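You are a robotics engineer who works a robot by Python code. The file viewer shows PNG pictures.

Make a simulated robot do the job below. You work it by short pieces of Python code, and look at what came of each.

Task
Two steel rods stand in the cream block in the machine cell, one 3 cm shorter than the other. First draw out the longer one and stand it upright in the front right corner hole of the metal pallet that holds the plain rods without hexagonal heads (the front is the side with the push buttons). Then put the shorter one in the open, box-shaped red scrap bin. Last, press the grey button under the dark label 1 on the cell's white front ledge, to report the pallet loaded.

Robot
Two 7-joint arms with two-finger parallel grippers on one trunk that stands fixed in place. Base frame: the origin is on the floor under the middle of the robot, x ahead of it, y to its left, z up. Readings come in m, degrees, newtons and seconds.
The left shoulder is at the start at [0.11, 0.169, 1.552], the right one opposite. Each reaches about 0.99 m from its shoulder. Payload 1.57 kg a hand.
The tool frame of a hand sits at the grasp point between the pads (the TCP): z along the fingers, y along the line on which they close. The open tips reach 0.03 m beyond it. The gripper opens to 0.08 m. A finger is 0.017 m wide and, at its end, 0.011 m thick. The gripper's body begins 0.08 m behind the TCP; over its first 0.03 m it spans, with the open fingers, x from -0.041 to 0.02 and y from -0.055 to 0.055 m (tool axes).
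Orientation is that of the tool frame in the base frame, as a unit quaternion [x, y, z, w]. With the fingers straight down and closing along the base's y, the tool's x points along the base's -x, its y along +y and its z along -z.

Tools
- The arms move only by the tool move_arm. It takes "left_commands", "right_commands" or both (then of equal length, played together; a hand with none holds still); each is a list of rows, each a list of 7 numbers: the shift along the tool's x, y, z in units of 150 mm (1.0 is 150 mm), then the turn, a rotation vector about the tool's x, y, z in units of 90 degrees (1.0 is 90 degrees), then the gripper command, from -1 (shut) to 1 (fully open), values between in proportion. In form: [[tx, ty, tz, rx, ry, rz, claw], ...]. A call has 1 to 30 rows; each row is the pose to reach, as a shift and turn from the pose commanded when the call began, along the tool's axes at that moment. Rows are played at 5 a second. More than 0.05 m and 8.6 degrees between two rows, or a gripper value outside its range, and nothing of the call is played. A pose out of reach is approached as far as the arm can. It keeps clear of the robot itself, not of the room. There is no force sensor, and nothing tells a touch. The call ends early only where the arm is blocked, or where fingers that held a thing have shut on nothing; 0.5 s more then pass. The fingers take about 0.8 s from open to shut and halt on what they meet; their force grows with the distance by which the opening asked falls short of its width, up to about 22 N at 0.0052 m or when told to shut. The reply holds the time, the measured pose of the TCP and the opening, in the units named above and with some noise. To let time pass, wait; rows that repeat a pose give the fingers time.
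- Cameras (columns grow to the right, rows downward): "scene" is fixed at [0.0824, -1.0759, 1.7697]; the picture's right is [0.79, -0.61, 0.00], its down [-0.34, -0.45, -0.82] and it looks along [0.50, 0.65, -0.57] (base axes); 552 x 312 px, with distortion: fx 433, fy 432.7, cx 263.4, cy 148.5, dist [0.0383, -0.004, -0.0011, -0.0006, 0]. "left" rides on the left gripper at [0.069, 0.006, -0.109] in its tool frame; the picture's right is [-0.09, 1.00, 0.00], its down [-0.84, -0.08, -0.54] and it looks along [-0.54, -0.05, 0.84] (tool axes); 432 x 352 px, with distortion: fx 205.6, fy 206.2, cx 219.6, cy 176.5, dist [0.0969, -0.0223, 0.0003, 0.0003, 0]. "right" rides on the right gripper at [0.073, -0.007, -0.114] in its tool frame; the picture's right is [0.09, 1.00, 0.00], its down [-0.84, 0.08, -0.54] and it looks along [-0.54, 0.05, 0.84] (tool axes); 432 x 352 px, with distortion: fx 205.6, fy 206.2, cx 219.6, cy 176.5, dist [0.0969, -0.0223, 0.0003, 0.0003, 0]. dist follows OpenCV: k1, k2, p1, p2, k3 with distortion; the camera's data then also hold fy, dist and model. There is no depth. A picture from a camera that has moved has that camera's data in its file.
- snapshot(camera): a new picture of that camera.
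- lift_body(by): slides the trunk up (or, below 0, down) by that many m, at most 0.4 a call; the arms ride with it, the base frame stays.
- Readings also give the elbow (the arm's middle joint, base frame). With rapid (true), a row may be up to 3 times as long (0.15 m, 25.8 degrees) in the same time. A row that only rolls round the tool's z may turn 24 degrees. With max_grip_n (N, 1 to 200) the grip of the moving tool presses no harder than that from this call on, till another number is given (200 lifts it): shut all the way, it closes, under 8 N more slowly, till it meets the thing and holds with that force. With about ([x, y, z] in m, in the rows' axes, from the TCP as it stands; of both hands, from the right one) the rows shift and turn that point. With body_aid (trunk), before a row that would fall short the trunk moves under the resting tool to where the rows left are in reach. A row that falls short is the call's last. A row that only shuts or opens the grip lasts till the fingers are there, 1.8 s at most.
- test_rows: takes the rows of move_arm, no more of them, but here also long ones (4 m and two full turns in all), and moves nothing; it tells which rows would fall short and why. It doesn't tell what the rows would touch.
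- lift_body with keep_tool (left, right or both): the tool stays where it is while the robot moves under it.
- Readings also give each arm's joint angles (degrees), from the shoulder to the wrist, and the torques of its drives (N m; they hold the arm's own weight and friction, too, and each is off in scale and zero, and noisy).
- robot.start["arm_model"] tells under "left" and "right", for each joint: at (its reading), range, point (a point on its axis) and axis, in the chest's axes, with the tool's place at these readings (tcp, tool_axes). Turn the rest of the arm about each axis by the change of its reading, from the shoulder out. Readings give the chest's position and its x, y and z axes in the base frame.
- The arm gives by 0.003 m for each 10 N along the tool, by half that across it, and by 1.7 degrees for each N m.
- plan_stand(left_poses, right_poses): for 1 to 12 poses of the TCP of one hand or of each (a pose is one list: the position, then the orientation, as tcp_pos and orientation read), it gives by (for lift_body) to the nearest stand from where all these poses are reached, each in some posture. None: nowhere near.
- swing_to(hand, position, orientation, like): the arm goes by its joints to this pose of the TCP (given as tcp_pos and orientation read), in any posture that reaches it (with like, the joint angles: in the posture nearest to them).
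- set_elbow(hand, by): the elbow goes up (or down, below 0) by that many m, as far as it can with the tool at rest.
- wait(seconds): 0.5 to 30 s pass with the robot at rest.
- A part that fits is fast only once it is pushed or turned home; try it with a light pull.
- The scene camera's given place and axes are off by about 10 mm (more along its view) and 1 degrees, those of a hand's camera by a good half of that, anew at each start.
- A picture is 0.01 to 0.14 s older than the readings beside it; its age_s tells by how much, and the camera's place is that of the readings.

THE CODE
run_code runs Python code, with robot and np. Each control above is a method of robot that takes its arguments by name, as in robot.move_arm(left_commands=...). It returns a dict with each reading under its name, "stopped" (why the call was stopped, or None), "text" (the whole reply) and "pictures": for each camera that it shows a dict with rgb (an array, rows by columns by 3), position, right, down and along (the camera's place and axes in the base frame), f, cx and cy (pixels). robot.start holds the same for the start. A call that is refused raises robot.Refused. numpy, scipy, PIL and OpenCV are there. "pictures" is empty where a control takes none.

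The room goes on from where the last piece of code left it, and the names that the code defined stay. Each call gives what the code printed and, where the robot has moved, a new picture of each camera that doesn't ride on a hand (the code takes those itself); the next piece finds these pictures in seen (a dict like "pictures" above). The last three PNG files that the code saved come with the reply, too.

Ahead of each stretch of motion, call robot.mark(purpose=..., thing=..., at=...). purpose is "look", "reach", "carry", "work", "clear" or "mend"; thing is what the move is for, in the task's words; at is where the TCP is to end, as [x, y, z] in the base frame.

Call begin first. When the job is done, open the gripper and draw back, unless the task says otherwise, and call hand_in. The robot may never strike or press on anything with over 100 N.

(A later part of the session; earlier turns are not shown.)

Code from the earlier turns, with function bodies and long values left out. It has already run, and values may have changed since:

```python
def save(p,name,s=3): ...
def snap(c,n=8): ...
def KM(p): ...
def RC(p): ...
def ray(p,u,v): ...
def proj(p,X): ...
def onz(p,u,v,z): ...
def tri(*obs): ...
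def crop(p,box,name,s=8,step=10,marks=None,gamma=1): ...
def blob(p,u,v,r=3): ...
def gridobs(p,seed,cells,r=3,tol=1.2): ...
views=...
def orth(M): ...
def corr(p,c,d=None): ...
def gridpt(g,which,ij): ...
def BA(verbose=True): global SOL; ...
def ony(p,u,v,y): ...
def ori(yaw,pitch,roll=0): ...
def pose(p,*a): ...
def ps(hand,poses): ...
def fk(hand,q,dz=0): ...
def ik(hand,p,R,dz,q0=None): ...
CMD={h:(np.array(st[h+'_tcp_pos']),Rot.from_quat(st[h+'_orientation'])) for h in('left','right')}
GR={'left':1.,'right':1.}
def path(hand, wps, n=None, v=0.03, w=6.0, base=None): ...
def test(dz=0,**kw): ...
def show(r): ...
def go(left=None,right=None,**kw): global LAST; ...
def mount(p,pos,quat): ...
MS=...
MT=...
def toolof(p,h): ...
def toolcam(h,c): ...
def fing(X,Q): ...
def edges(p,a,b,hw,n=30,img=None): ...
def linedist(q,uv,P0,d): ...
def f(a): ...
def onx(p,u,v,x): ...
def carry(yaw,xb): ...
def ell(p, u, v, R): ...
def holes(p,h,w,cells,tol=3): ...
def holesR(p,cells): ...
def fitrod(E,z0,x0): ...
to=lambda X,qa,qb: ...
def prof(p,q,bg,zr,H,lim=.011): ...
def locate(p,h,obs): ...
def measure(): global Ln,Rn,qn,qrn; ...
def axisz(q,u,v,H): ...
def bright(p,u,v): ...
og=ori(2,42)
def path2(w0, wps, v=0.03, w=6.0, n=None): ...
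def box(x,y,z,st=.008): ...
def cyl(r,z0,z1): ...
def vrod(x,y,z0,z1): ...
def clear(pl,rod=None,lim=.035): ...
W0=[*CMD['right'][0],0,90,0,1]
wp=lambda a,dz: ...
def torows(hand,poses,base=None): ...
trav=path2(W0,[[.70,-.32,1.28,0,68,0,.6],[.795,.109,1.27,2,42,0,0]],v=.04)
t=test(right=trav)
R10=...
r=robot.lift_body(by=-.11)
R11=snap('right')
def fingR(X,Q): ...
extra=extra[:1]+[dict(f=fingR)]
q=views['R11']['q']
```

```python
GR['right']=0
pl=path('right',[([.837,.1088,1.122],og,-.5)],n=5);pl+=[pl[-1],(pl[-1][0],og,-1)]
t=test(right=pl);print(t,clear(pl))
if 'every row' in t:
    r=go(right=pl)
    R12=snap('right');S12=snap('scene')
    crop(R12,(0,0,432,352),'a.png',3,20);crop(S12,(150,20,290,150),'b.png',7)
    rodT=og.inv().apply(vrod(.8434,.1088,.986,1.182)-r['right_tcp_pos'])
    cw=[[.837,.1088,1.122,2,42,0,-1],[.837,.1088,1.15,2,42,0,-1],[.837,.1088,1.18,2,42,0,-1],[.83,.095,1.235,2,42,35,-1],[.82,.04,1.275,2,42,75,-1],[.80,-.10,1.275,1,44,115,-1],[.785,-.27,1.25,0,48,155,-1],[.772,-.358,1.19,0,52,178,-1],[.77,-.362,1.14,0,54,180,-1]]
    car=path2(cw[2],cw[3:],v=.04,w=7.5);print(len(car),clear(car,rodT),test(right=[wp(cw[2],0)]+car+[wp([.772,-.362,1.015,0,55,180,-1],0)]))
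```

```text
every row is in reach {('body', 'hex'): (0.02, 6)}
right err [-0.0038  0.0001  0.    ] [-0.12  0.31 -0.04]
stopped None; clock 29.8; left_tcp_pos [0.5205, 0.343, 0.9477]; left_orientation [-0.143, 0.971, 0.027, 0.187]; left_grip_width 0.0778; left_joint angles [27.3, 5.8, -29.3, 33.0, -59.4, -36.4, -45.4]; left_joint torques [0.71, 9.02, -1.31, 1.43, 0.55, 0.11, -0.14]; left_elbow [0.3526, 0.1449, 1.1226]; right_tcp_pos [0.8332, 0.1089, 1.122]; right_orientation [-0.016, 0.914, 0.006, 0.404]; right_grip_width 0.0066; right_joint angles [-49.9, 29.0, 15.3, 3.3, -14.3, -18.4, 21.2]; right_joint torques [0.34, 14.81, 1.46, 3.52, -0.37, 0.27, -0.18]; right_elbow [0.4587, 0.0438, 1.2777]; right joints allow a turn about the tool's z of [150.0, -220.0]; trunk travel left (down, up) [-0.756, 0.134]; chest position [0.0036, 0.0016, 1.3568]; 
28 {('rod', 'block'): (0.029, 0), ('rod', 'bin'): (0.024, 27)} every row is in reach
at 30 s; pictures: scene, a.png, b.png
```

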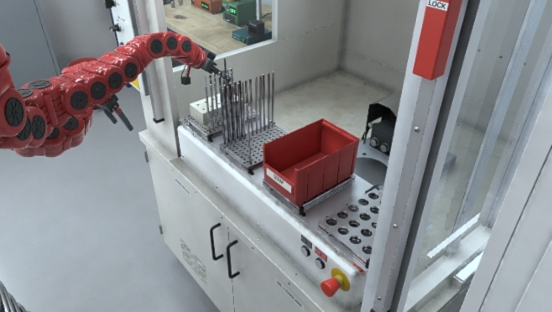

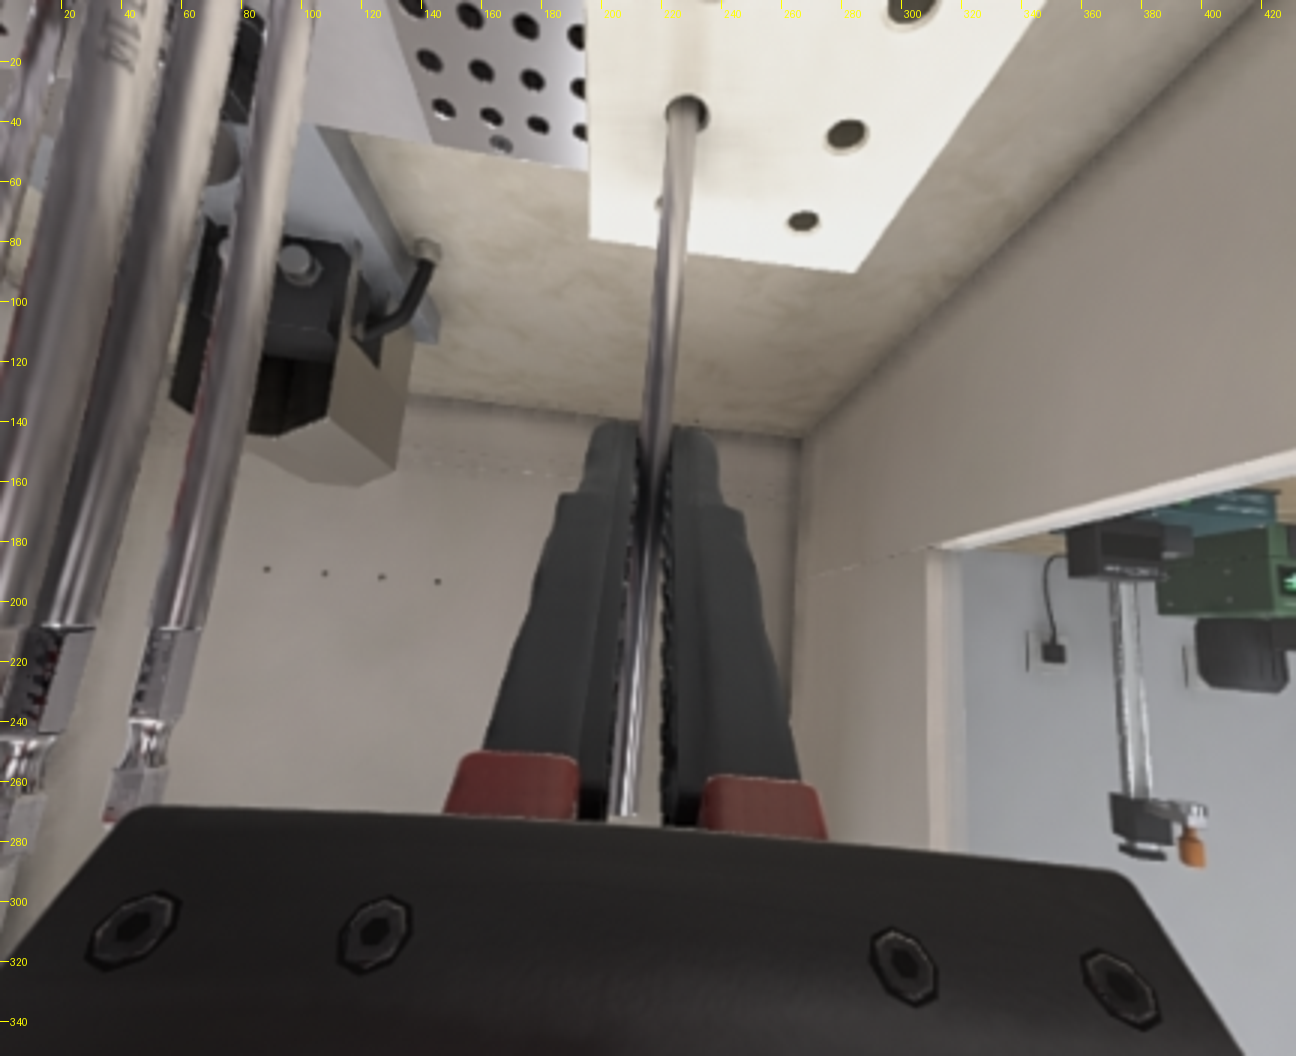

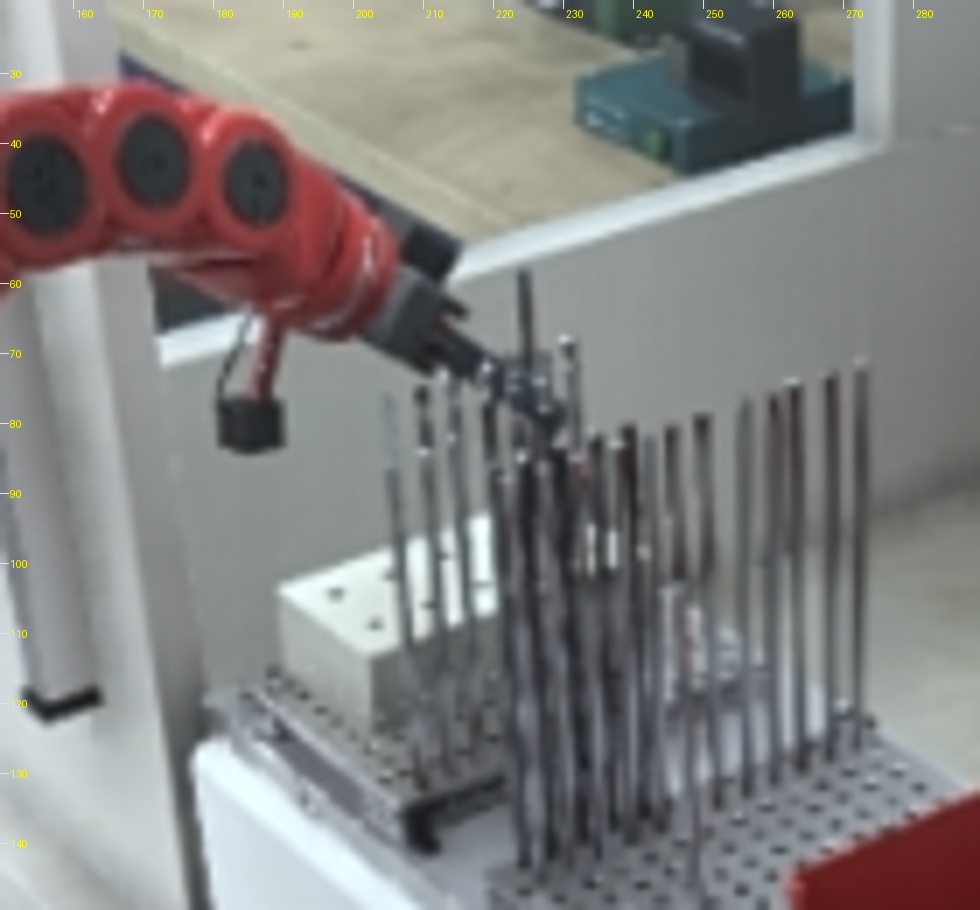

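```python
robot.mark(purpose='carry',thing='shorter steel rod, out of the block into the red scrap bin',at=[.77,-.362,1.015])
r=go(right=path('right',[(cw[2][:3],og,-1)],n=5))
R13=snap('right',2);q=corr(R13,SOL['right'])
crop(R13,(150,0,300,300),'a.png',3,20)
print(clear(car,rodT,.07))
t=test(right=car);print(t)
if r['stopped'] is None and r['right_grip_width']>.005 and 'every row' in t and r['right_joint torques'][1]<19:
    r=go(right=car);rR14=r
    R14=snap('right');S14=snap('scene')
    crop(R14,(0,0,432,352),'b.png',3,20);crop(S14,(180,20,380,220),'c.png',5)
```

```text
right err [-0.002  -0.0016 -0.002 ] [-0.23  0.3  -0.09]
stopped None; clock 31.5; left_tcp_pos [0.5205, 0.3431, 0.9476]; left_orientation [-0.143, 0.971, 0.028, 0.187]; left_grip_width 0.0778; left_joint angles [27.3, 5.8, -29.2, 33.0, -59.4, -36.5, -45.4]; left_joint torques [0.67, 9.21, -1.29, 1.21, 0.52, 0.14, -0.11]; left_elbow [0.3526, 0.1449, 1.1226]; right_tcp_pos [0.835, 0.1072, 1.178]; right_orientation [-0.016, 0.914, 0.005, 0.404]; right_grip_width 0.0066; right_joint angles [-48.8, 30.7, 14.5, 3.9, -15.9, -20.6, 18.9]; right_joint torques [-0.18, 16.19, 0.14, 5.15, -0.25, 1.02, -0.1]; right_elbow [0.4613, 0.0428, 1.3187]; right joints allow a turn about the tool's z of [150.0, -200.0]; trunk travel left (down, up) [-0.756, 0.134]; chest position [0.0041, 0.0013, 1.3564]; 
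{('fing', 'hex'): (0.063, 11), ('body', 'hex'): (0.044, 0), ('body', 'post'): (0.055, 1), ('cam', 'hex'): (0.046, 0), ('wrist', 'post'): (0.051, 0), ('rod', 'block'): (0.029, 0), ('cam', 'post'): (0.046, 6), ('rod', 'hex'): (0.065, 13), ('fing', 'plain'): (0.066, 15), ('rod', 'plain'): (0.063, 17), ('rod', 'bin'): (0.024, 27), ('fing', 'bin'): (0.051, 27)}
every row is in reach
Traceback (most recent call last):
  File "code42", line 9, in <module>
    r=go(right=car);rR14=r
  File "code10", line 29, in go
    r=robot.move_arm(**a,**kw);LAST=r
Refused: row 24 steps farther than a row can; nothing moved
at 32 s; pictures: scene, a.png
```

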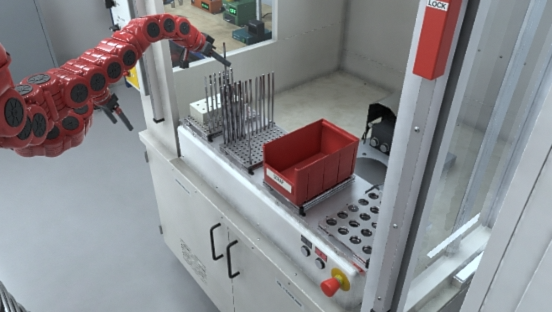

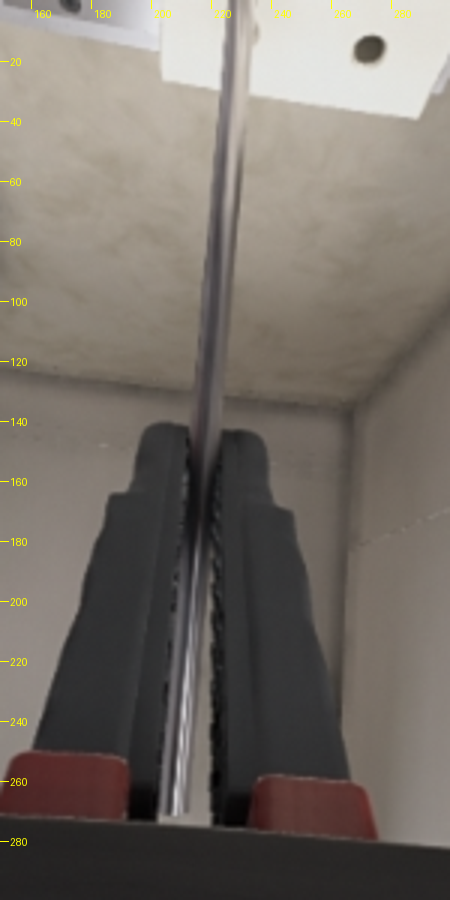

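```python
def steps(h,pl):
    A=[CMD[h]]+[a[:2] for a in pl]
    return max(np.linalg.norm(np.array(a[0])-b[0]) for a,b in zip(A,A[1:])),max(np.degrees((a[1].inv()*b[1]).magnitude()) for a,b in zip(A,A[1:]))
cw[-2][5]=174
car=path2(cw[2],cw[3:],v=.04,w=7.5,n=30);print(steps('right',car),clear(car,rodT))
t=test(right=car);print(t)
if 'every row' in t:
    r=go(right=car);rR14=r
    R14=snap('right');S14=snap('scene')
    crop(R14,(0,0,432,352),'b.png',3,20);crop(S14,(180,20,380,220),'c.png',5)
```

```text
(np.float64(0.04050953696203703), np.float64(6.81355705674828)) {('rod', 'block'): (0.028, 0), ('rod', 'bin'): (0.024, 29)}
every row is in reach
right err [-0.0008  0.0005 -0.0002] [-0.32 -0.11  0.26]
stopped None; clock 38.8; left_tcp_pos [0.5193, 0.3407, 0.9474]; left_orientation [-0.143, 0.971, 0.028, 0.187]; left_grip_width 0.0778; left_joint angles [27.2, 5.8, -29.4, 33.1, -59.8, -36.4, -45.5]; left_joint torques [0.63, 8.92, -1.78, 1.0, 0.52, 0.04, -0.16]; left_elbow [0.3526, 0.1449, 1.1226]; right_tcp_pos [0.7692, -0.3615, 1.1398]; right_orientation [0.951, 0.003, 0.31, 0.002]; right_grip_width 0.0066; right_joint angles [-27.0, 27.8, 33.7, 7.3, 27.5, -28.8, 146.9]; right_joint torques [-0.35, 11.34, 1.56, 4.39, 0.8, 0.77, -0.03]; right_elbow [0.4601, -0.259, 1.2943]; right joints allow a turn about the tool's z of [30.0, -330.0]; trunk travel left (down, up) [-0.756, 0.134]; chest position [0.0053, 0.0001, 1.3553];
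at 39 s; pictures: scene, b.png, c.png
```

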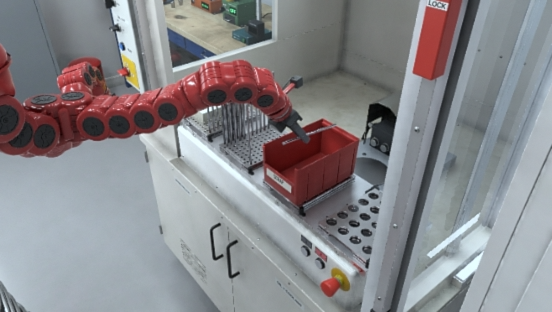

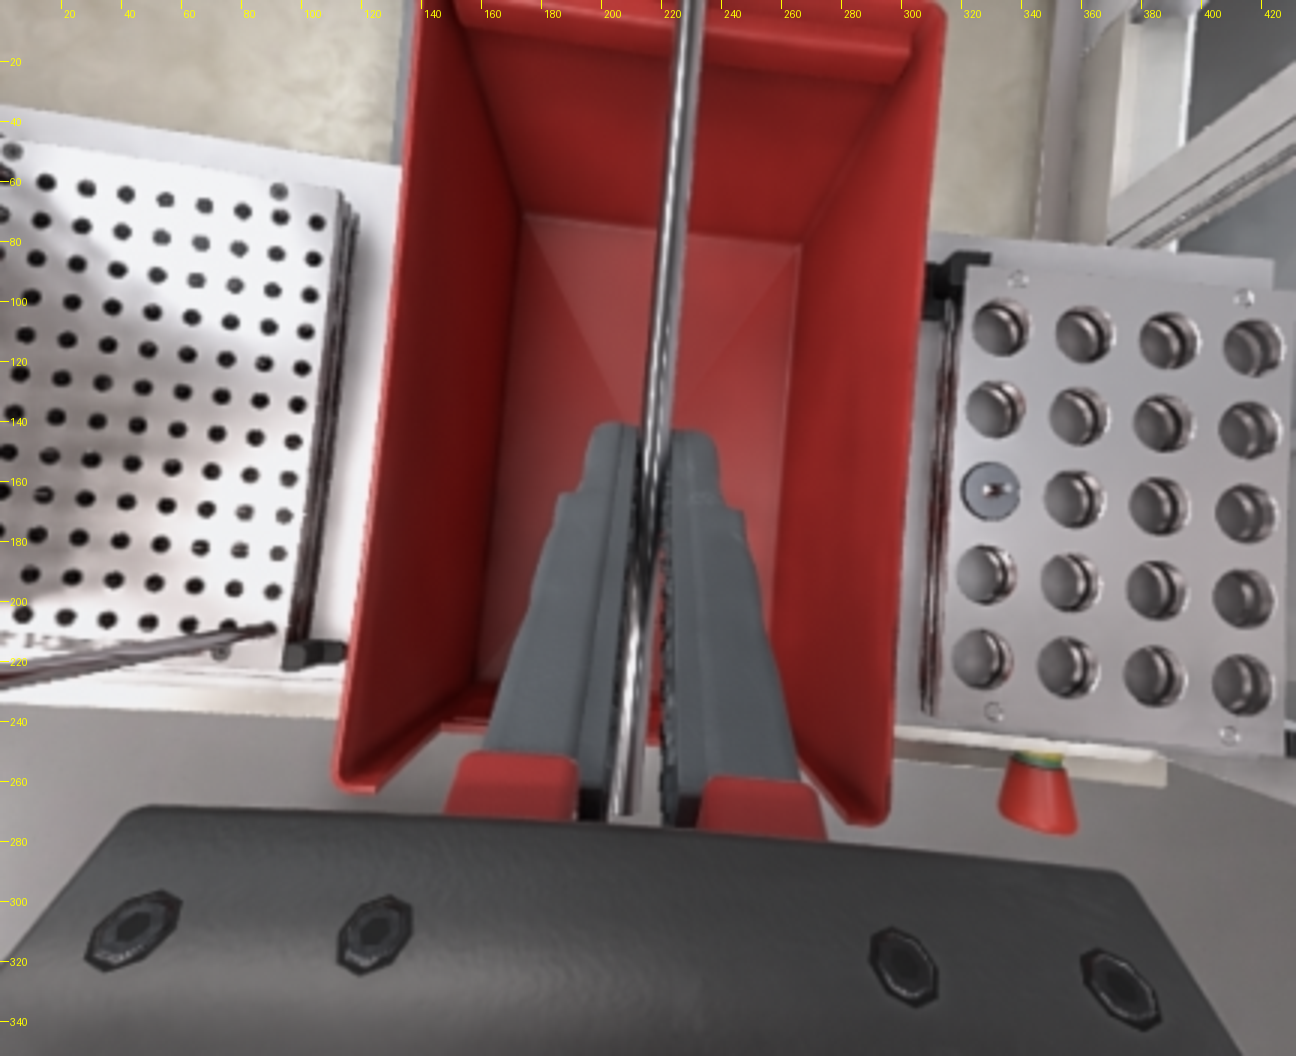

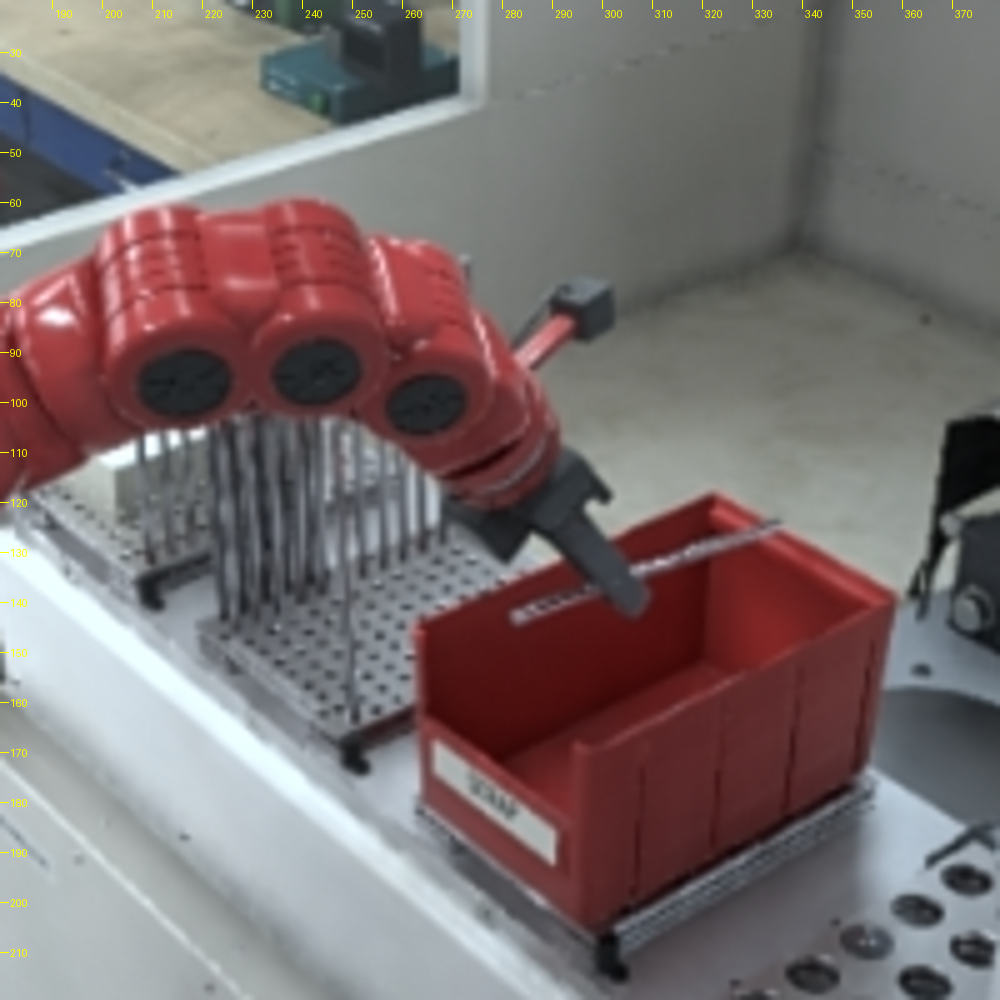

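```python
views['R14']=dict(p=R14,cam='right',A=holes(R14,'right','A',[(i,j) for i in range(1,12,2) for j in range(0,6)],tol=3),B={},pts={'floor':(174.5,70.5)})
print(len(views['R14']['A']));BA(False)
for k in('right','g','lip','floor','blt','brt','btn1','dR14'):print(k,SOL[k])
q=views['R14']['q'];qs=views['S0']['q'];q5=views['L5']['q'];qr=views['R0']['q']
print('back lip',onz(q,303,16,1.096),onz(q,300,27,1.085),tri((q,300,27),(qs,352,142)),tri((q,152,8),(qs,321.5,123)))
print('front tops',[onz(q,*uv,1.098) for uv in((110.5,259),(125,263),(281,274),(296,272),(115,257),(290,268))])
print('left flange',tri((q,125,263),(q5,103.5,198.5)),'lip',tri((q,147,242),(q5,97,143)),onz(q,147,242,1.044),onz(q,147,239,1.044))
print('floor',onz(q,266.5,81,.976),onz(q,158,227,.976))
print('rod ends',ony(qs,335.5,124,-.362),ony(qs,282.3,143,-.362),ori(0,54,180).apply(rodT[[0,-1]])+rR14['right_tcp_pos'])
pb=box((-.041,.02),(-.055,.055),(-.11,-.08),1)
crop(S14,(250,85,320,155),'a.png',14,marks=proj(qs,ori(0,54,180).apply(pb)+rR14['right_tcp_pos']))
qt=toolcam('right',SOL['left']);ql_=toolcam('left',SOL['left']);print([onx(ql_,*uv,.02) for uv in((97,252),(331,235),(59,313),(368,295))])
```

```text
36
right [ 0.0029  0.003   0.0044  0.0076 -0.003  -0.0111]
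g [ 0.7176 -0.202   0.0003  0.9722  0.0172  0.016   0.7174  0.0306  0.0004]
lip [ 0.6955 -0.425   1.0432]
floor [ 0.9215 -0.2967  0.9791]
blt [ 0.9276 -0.289   1.0982]
brt [ 0.9275 -0.4358  1.0975]
btn1 [ 0.6687 -0.5034  0.8774]
dR14 [ 0.0002  0.0002 -0.0002  0.0005 -0.0016  0.0011]
back lip [ 0.9155 -0.4281  1.096 ] [ 0.9152 -0.4306  1.085 ] (array([ 0.909 , -0.4279,  1.091 ]), [0.0009, 0.0009]) (array([ 0.9159, -0.2964,  1.0864]), [0.0024, 0.0024])
front tops [array([ 0.6983, -0.2894,  1.098 ]), array([ 0.6958, -0.3005,  1.098 ]), array([ 0.6955, -0.4249,  1.098 ]), array([ 0.6982, -0.437 ,  1.098 ]), array([ 0.6999, -0.2925,  1.098 ]), array([ 0.7008, -0.432 ,  1.098 ])]
left flange (array([ 0.696 , -0.3004,  1.0979]), [0.0002, 0.0002]) lip (array([ 0.694 , -0.3048,  1.0471]), [0.0058, 0.0058]) [ 0.6982 -0.3011  1.044 ] [ 0.7012 -0.3007  1.044 ]
floor [ 0.9242 -0.4305  0.976 ] [ 0.701  -0.2958  0.976 ]
rod ends [ 0.9068 -0.362   1.1189] [ 0.7068 -0.362   1.1372] [[ 0.9034 -0.361   1.1154]
 [ 0.7085 -0.361   1.1359]]
[array([ 0.02  , -0.0385, -0.0826]), array([ 0.02  ,  0.0394, -0.0821]), array([ 0.02  , -0.0389, -0.1006]), array([ 0.02  ,  0.0397, -0.1003])]
at 39 s; pictures: a.png
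```

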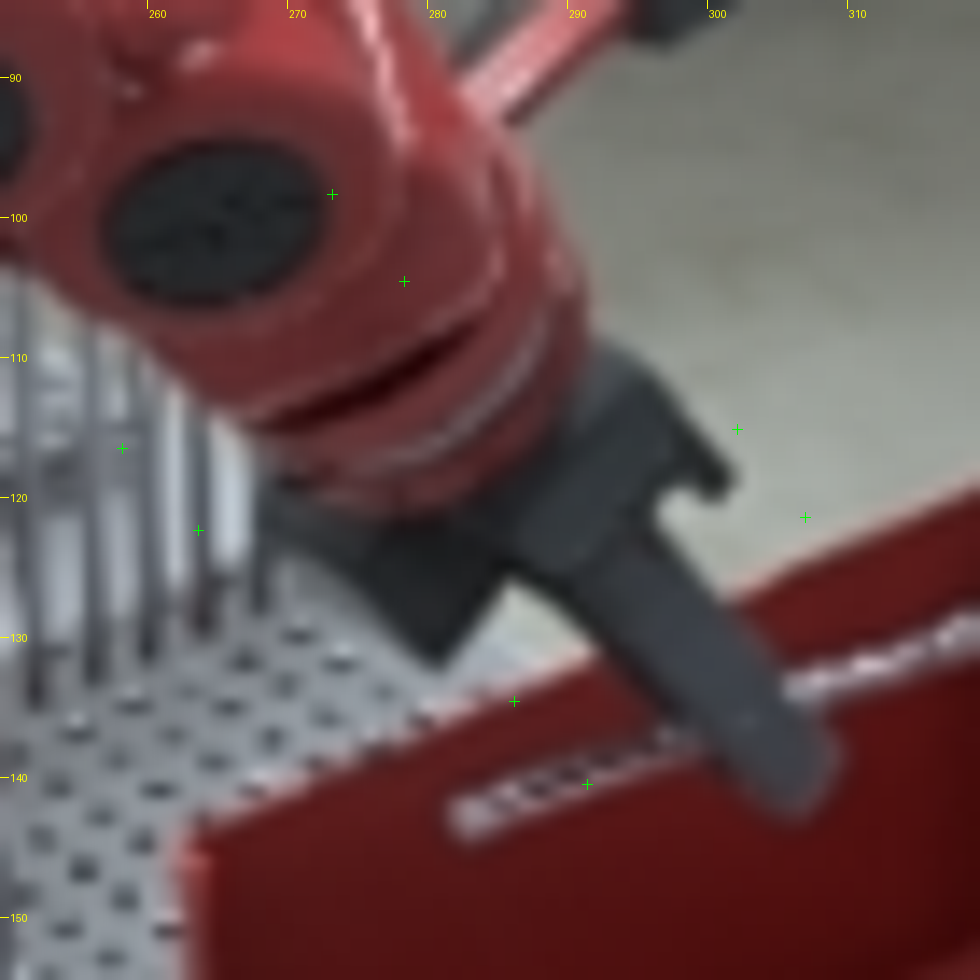

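```python
w0=cw[-1]
pl=path2(w0,[[.768,-.3625,1.125,0,54,180,-1],[.768,-.3625,1.097,0,54,180,-1],[.778,-.3625,1.06,0,54,180,-1],[.779,-.3625,1.014,0,54,180,-1]],v=.018)
t=test(right=pl);print(len(pl),t,clear(pl,rodT))
if 'every row' in t:
    r=go(right=pl)
    R15=snap('right',4);S15=snap('scene',4)
    crop(R15,(0,0,432,352),'b.png',2,20);crop(S15,(220,90,380,220),'c.png',6)
```

```text
10 every row is in reach {('rod', 'bin'): (0.007, 9), ('body', 'bin'): (0.008, 9), ('fing', 'floor'): (0.009, 9), ('wrist', 'bin'): (0.024, 9), ('rod', 'floor'): (0.014, 9)}
right err [-0.0013 -0.0011  0.0004] [-0.18 -0.    0.18]
stopped None; clock 41.2; left_tcp_pos [0.5193, 0.3406, 0.9474]; left_orientation [-0.143, 0.971, 0.028, 0.187]; left_grip_width 0.0778; left_joint angles [27.3, 5.7, -29.4, 33.0, -59.7, -36.4, -45.5]; left_joint torques [0.5, 9.0, -1.18, 0.83, 0.5, -0.02, -0.15]; left_elbow [0.3509, 0.144, 1.1246]; right_tcp_pos [0.7777, -0.3636, 1.0144]; right_orientation [0.951, 0.002, 0.309, 0.001]; right_grip_width 0.0066; right_joint angles [-21.3, 22.4, 29.2, 6.2, 38.4, -23.6, 147.7]; right_joint torques [-0.57, 12.84, 4.27, 4.69, 0.71, 0.83, -0.11]; right_elbow [0.4569, -0.2695, 1.2087]; right joints allow a turn about the tool's z of [40.0, -330.0]; trunk travel left (down, up) [-0.756, 0.134]; chest position [0.0037, -0.0008, 1.3571];
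at 41 s; pictures: scene, b.png, c.png
```

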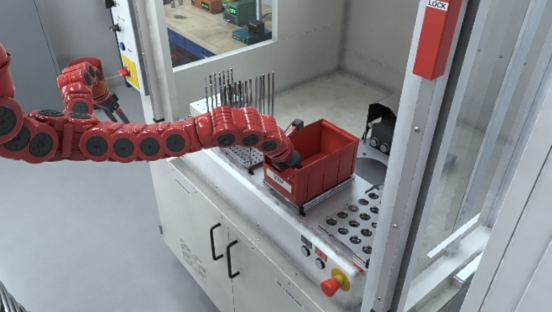

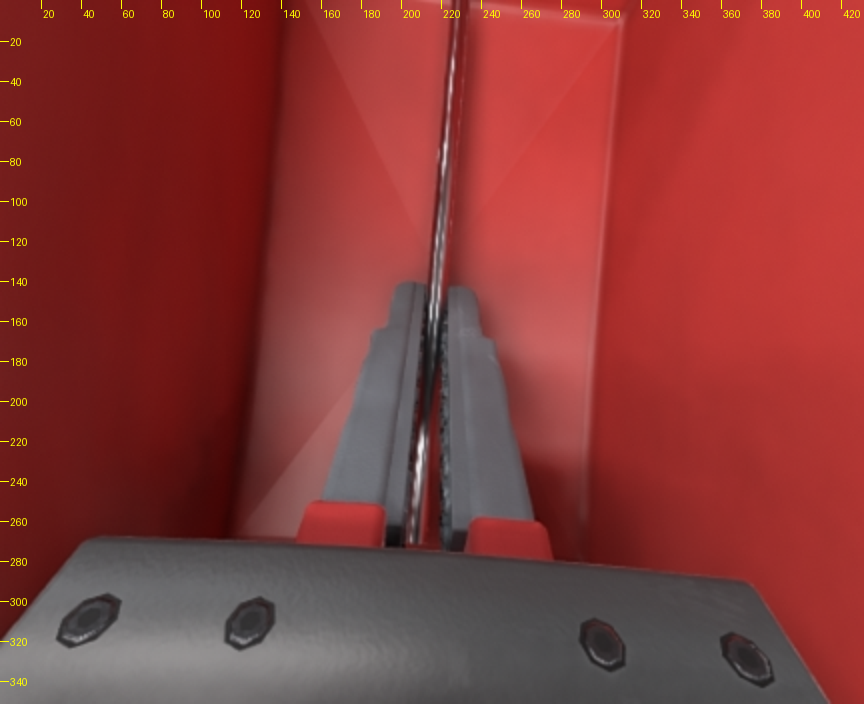

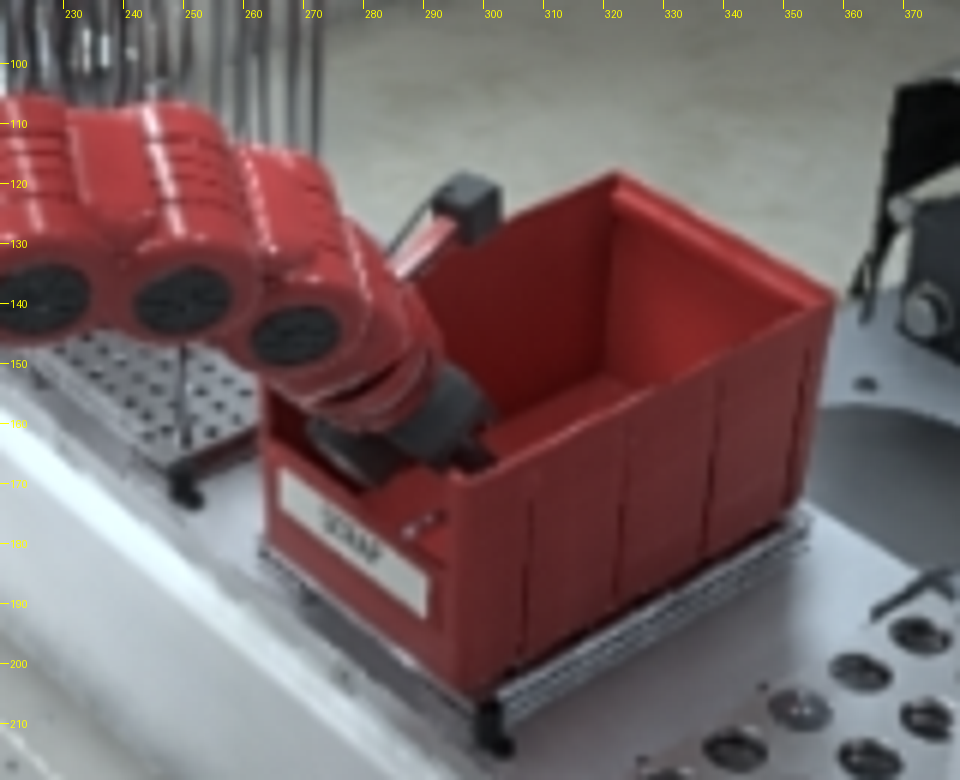

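```python
wb=[.779,-.3625,1.014,0,54,180,-.4];wo=[.735,-.3625,1.095,0,54,180,-.4]
out=path2(wb,[[.768,-.3625,1.05,0,54,180,-.4],wo],v=.025);print(clear(out))
for th in(15,25):
  for yaw in(-5,-12):
    for xm in(.65,.64):
        tb=path2(wo,[[.68,-.3625,1.098,0,54,180,-.7],[xm,-.38,1.07,-3,52,180,-1],[.62,-.46,.97,yaw,38,180,-1],[.615,-.499,.885,yaw,th,180,-1]],v=.028)
        pr=[wp([.645,-.499,.88,yaw,th,180,-1],0)]
        print(th,yaw,xm,len(tb),test(right=out+tb+pr)[:150],clear(tb,lim=.03))
```

```text
{('fing', 'floor'): (0.015, 0), ('body', 'bin'): (0.008, 1), ('wrist', 'bin'): (0.027, 0)}
15 -5 0.65 15 right hand would fall short: row 9, 10, 11, 12, 13, 14, 15 (row 9: joint 3, 7 at its end (1 is at the shoulder); short by 0.018 m and 0.0 degrees; ano {('fing', 'bin'): (0.015, 4), ('fing', 'ledge'): (0.026, 9)}
15 -5 0.64 15 right hand would fall short: row 9, 10, 11, 12, 13, 14, 15, 16 (row 9: joint 3, 7 at its end (1 is at the shoulder); short by 0.018 m and 0.0 degrees; {('fing', 'bin'): (0.023, 2), ('fing', 'ledge'): (0.026, 9)}
15 -12 0.65 15 right hand would fall short: row 9, 10, 11, 12, 13, 14, 15, 16, 17, 18, 19 (row 9: joint 3, 7 at its end (1 is at the shoulder); short by 0.018 m and  {('fing', 'bin'): (0.015, 4), ('fing', 'ledge'): (0.025, 9)}
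15 -12 0.64 15 right hand would fall short: row 9, 10, 11, 12, 13, 14, 15, 16, 17, 18, 19 (row 9: joint 3, 7 at its end (1 is at the shoulder); short by 0.018 m and  {('fing', 'bin'): (0.023, 2), ('fing', 'ledge'): (0.025, 9)}
25 -5 0.65 14 right hand would fall short: row 9, 10, 11, 12, 13, 14, 15 (row 9: joint 3, 7 at its end (1 is at the shoulder); short by 0.019 m and 0.0 degrees; ano {('fing', 'bin'): (0.016, 4), ('fing', 'ledge'): (0.026, 9)}
25 -5 0.64 14 right hand would fall short: row 9, 10, 11, 12, 13, 14, 15 (row 9: joint 3, 7 at its end (1 is at the shoulder); short by 0.019 m and 0.0 degrees; ano {('fing', 'bin'): (0.023, 2), ('fing', 'ledge'): (0.026, 9)}
25 -12 0.65 14 right hand would fall short: row 9, 10, 11, 12, 13, 14, 15, 16, 17, 18 (row 9: joint 3, 7 at its end (1 is at the shoulder); short by 0.019 m and 0.0  {('fing', 'bin'): (0.016, 4), ('fing', 'ledge'): (0.025, 9)}
25 -12 0.64 14 right hand would fall short: row 9, 10, 11, 12, 13, 14, 15, 16, 17, 18 (row 9: joint 3, 7 at its end (1 is at the shoulder); short by 0.019 m and 0.0  {('fing', 'bin'): (0.023, 2), ('fing', 'ledge'): (0.025, 9)}
at 41 s; pictures: scene
```

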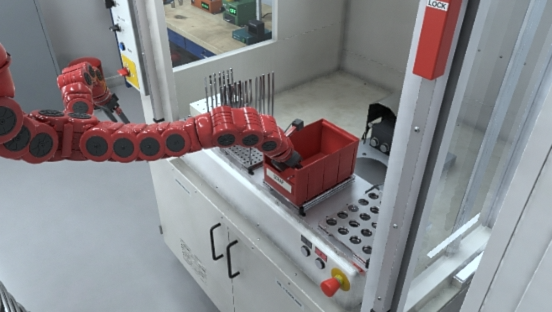

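```python
for th in(15,22):
  for yaw in(-5,-12):
    for ro in(150,125):
        tb=path2(wo,[[.68,-.3625,1.098,-2,55,170,-.7],[.64,-.385,1.065,-6,54,155,-1],[.615,-.46,.97,yaw,38,ro*.7+45,-1],[.612,-.499,.885,yaw,th,ro,-1]],v=.028,w=7)
        pr=[wp([.645,-.499,.88,yaw,th,ro,-1],0)]
        print(th,yaw,ro,len(tb),test(right=out+tb+pr)[:150],clear(tb,lim=.03))
```

```text
15 -5 150 14 every row is in reach {('fing', 'bin'): (0.021, 2), ('fing', 'ledge'): (0.029, 9)}
15 -5 125 14 every row is in reach {('fing', 'bin'): (0.021, 3), ('fing', 'ledge'): (0.028, 9)}
15 -12 150 14 every row is in reach {('fing', 'bin'): (0.021, 2)}
15 -12 125 14 every row is in reach {('fing', 'bin'): (0.021, 3), ('fing', 'ledge'): (0.029, 9)}
22 -5 150 14 every row is in reach {('fing', 'bin'): (0.021, 2), ('fing', 'ledge'): (0.029, 9)}
22 -5 125 14 every row is in reach {('fing', 'bin'): (0.021, 2), ('fing', 'ledge'): (0.028, 9)}
22 -12 150 14 every row is in reach {('fing', 'bin'): (0.021, 2)}
22 -12 125 14 every row is in reach {('fing', 'bin'): (0.021, 2), ('fing', 'ledge'): (0.029, 9)}
at 41 s; pictures: scene
```

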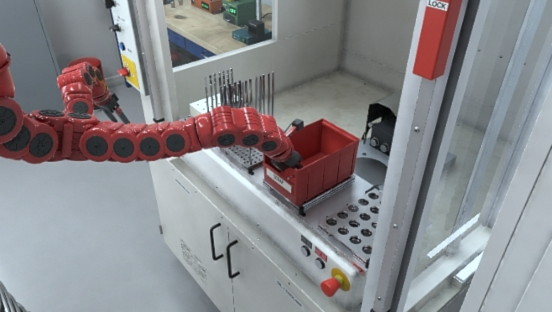

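```python
robot.mark(purpose='clear',thing='shorter steel rod, in the red scrap bin',at=wo[:3])
r=go(right=[wp(wb,0)]+out)
R16=snap('right',4);S16=snap('scene',4)
crop(R16,(0,0,432,352),'b.png',2,20);crop(S16,(220,90,380,220),'c.png',6)
```

```text
right err [-0.0022 -0.0015 -0.0004] [-0.14  0.14  0.07]
stopped None; clock 43.4; left_tcp_pos [0.5193, 0.3406, 0.9474]; left_orientation [-0.143, 0.971, 0.028, 0.187]; left_grip_width 0.0778; left_joint angles [27.4, 5.7, -29.5, 33.0, -59.7, -36.3, -45.5]; left_joint torques [0.27, 9.04, -1.12, 1.03, 0.56, 0.23, -0.18]; left_elbow [0.3509, 0.144, 1.1246]; right_tcp_pos [0.7328, -0.364, 1.0946]; right_orientation [0.952, 0.001, 0.308, 0.001]; right_grip_width 0.0241; right_joint angles [-12.5, 18.2, 31.8, 16.1, 51.5, -31.3, 166.2]; right_joint torques [0.44, 12.09, 4.61, 2.86, 0.42, 0.7, -0.14]; right_elbow [0.4123, -0.3163, 1.2152]; right joints allow a turn about the tool's z of [10.0, -340.0]; trunk travel left (down, up) [-0.756, 0.134]; chest position [0.0034, -0.0007, 1.3576];
at 43 s; pictures: scene, b.png, c.png
```

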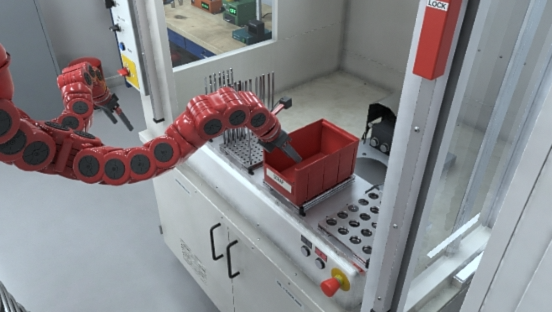

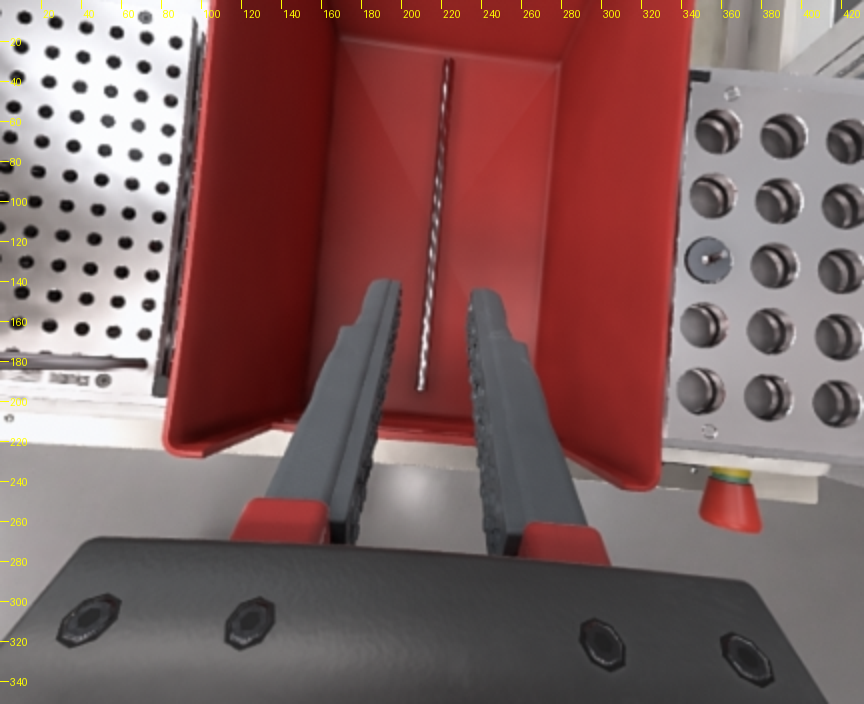

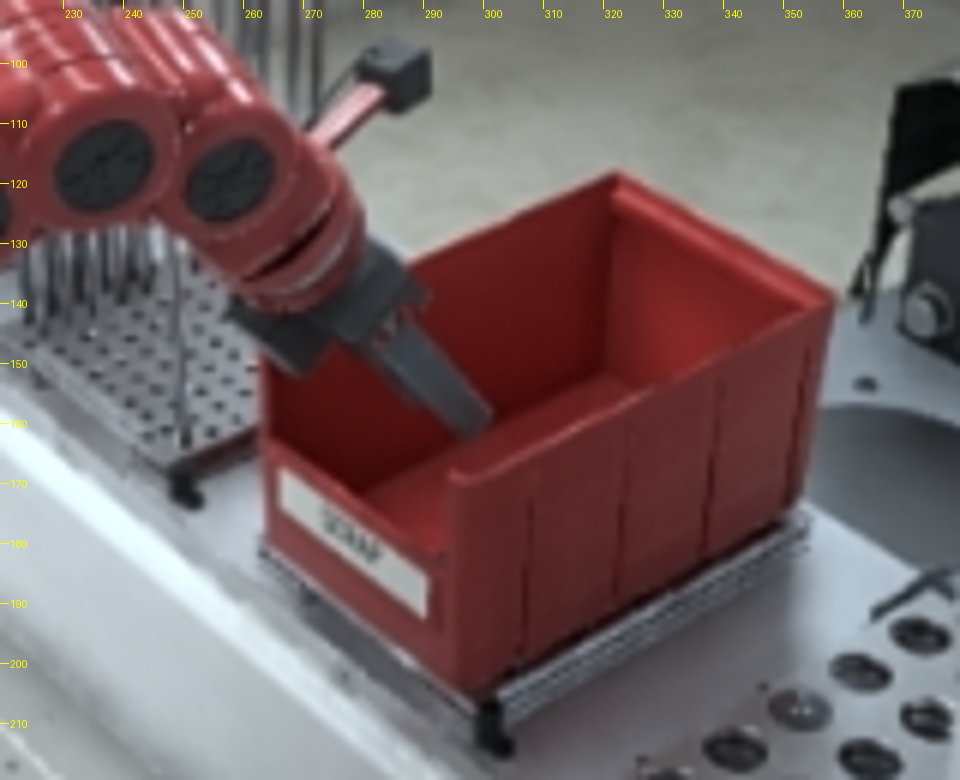

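```python
wB=[.610,-.4985,.887,-8,22,150,-1]
tb=path2(wo,[[.68,-.3625,1.098,-2,55,168,-.7],[.64,-.385,1.065,-6,54,155,-1],[.612,-.46,.97,-8,38,150,-1],wB],v=.028,w=7)
t=test(right=tb+[wp([.645,-.499,.88,-8,22,150,-1],0)]);print(t,steps('right',tb),clear(tb))
if 'every row' in t:
    robot.mark(purpose='reach',thing='grey button under the dark label 1',at=wB[:3])
    r=go(right=tb);rR17=r
    R17=snap('right');S17=snap('scene');q=corr(R17,SOL['right'])
    crop(R17,(0,0,432,352),'a.png',3,20,marks=proj(q,[SOL['btn1'],SOL['btn2']]));crop(R17,(160,60,320,190),'b.png',8);crop(S17,(220,190,380,312),'c.png',6)
```

```text
every row is in reach (np.float64(0.03006981251604086), np.float64(5.7233154873255785)) {('fing', 'bin'): (0.02, 2), ('fing', 'ledge'): (0.033, 10)}
right err [-0.0017 -0.0008  0.0023] [-0.13  0.21  0.13]
stopped None; clock 46.8; left_tcp_pos [0.519, 0.3406, 0.9476]; left_orientation [-0.143, 0.971, 0.028, 0.187]; left_grip_width 0.0778; left_joint angles [27.4, 5.8, -29.5, 33.0, -59.8, -36.3, -45.4]; left_joint torques [-0.06, 8.89, -1.65, 0.97, 0.51, 0.16, -0.12]; left_elbow [0.3535, 0.1454, 1.1213]; right_tcp_pos [0.6083, -0.4993, 0.8893]; right_orientation [0.814, 0.16, 0.527, 0.182]; right_grip_width 0.0; right_joint angles [29.0, 5.3, 14.8, 17.6, 80.9, -12.2, 90.9]; right_joint torques [-0.42, 10.91, 3.22, 4.76, 0.9, 0.46, -0.08]; right_elbow [0.2197, -0.3538, 0.9978]; right joints allow a turn about the tool's z of [80.0, -260.0]; trunk travel left (down, up) [-0.756, 0.134]; chest position [0.0029, -0.0006, 1.3552];
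at 47 s; pictures: scene, a.png, b.png, c.png
```

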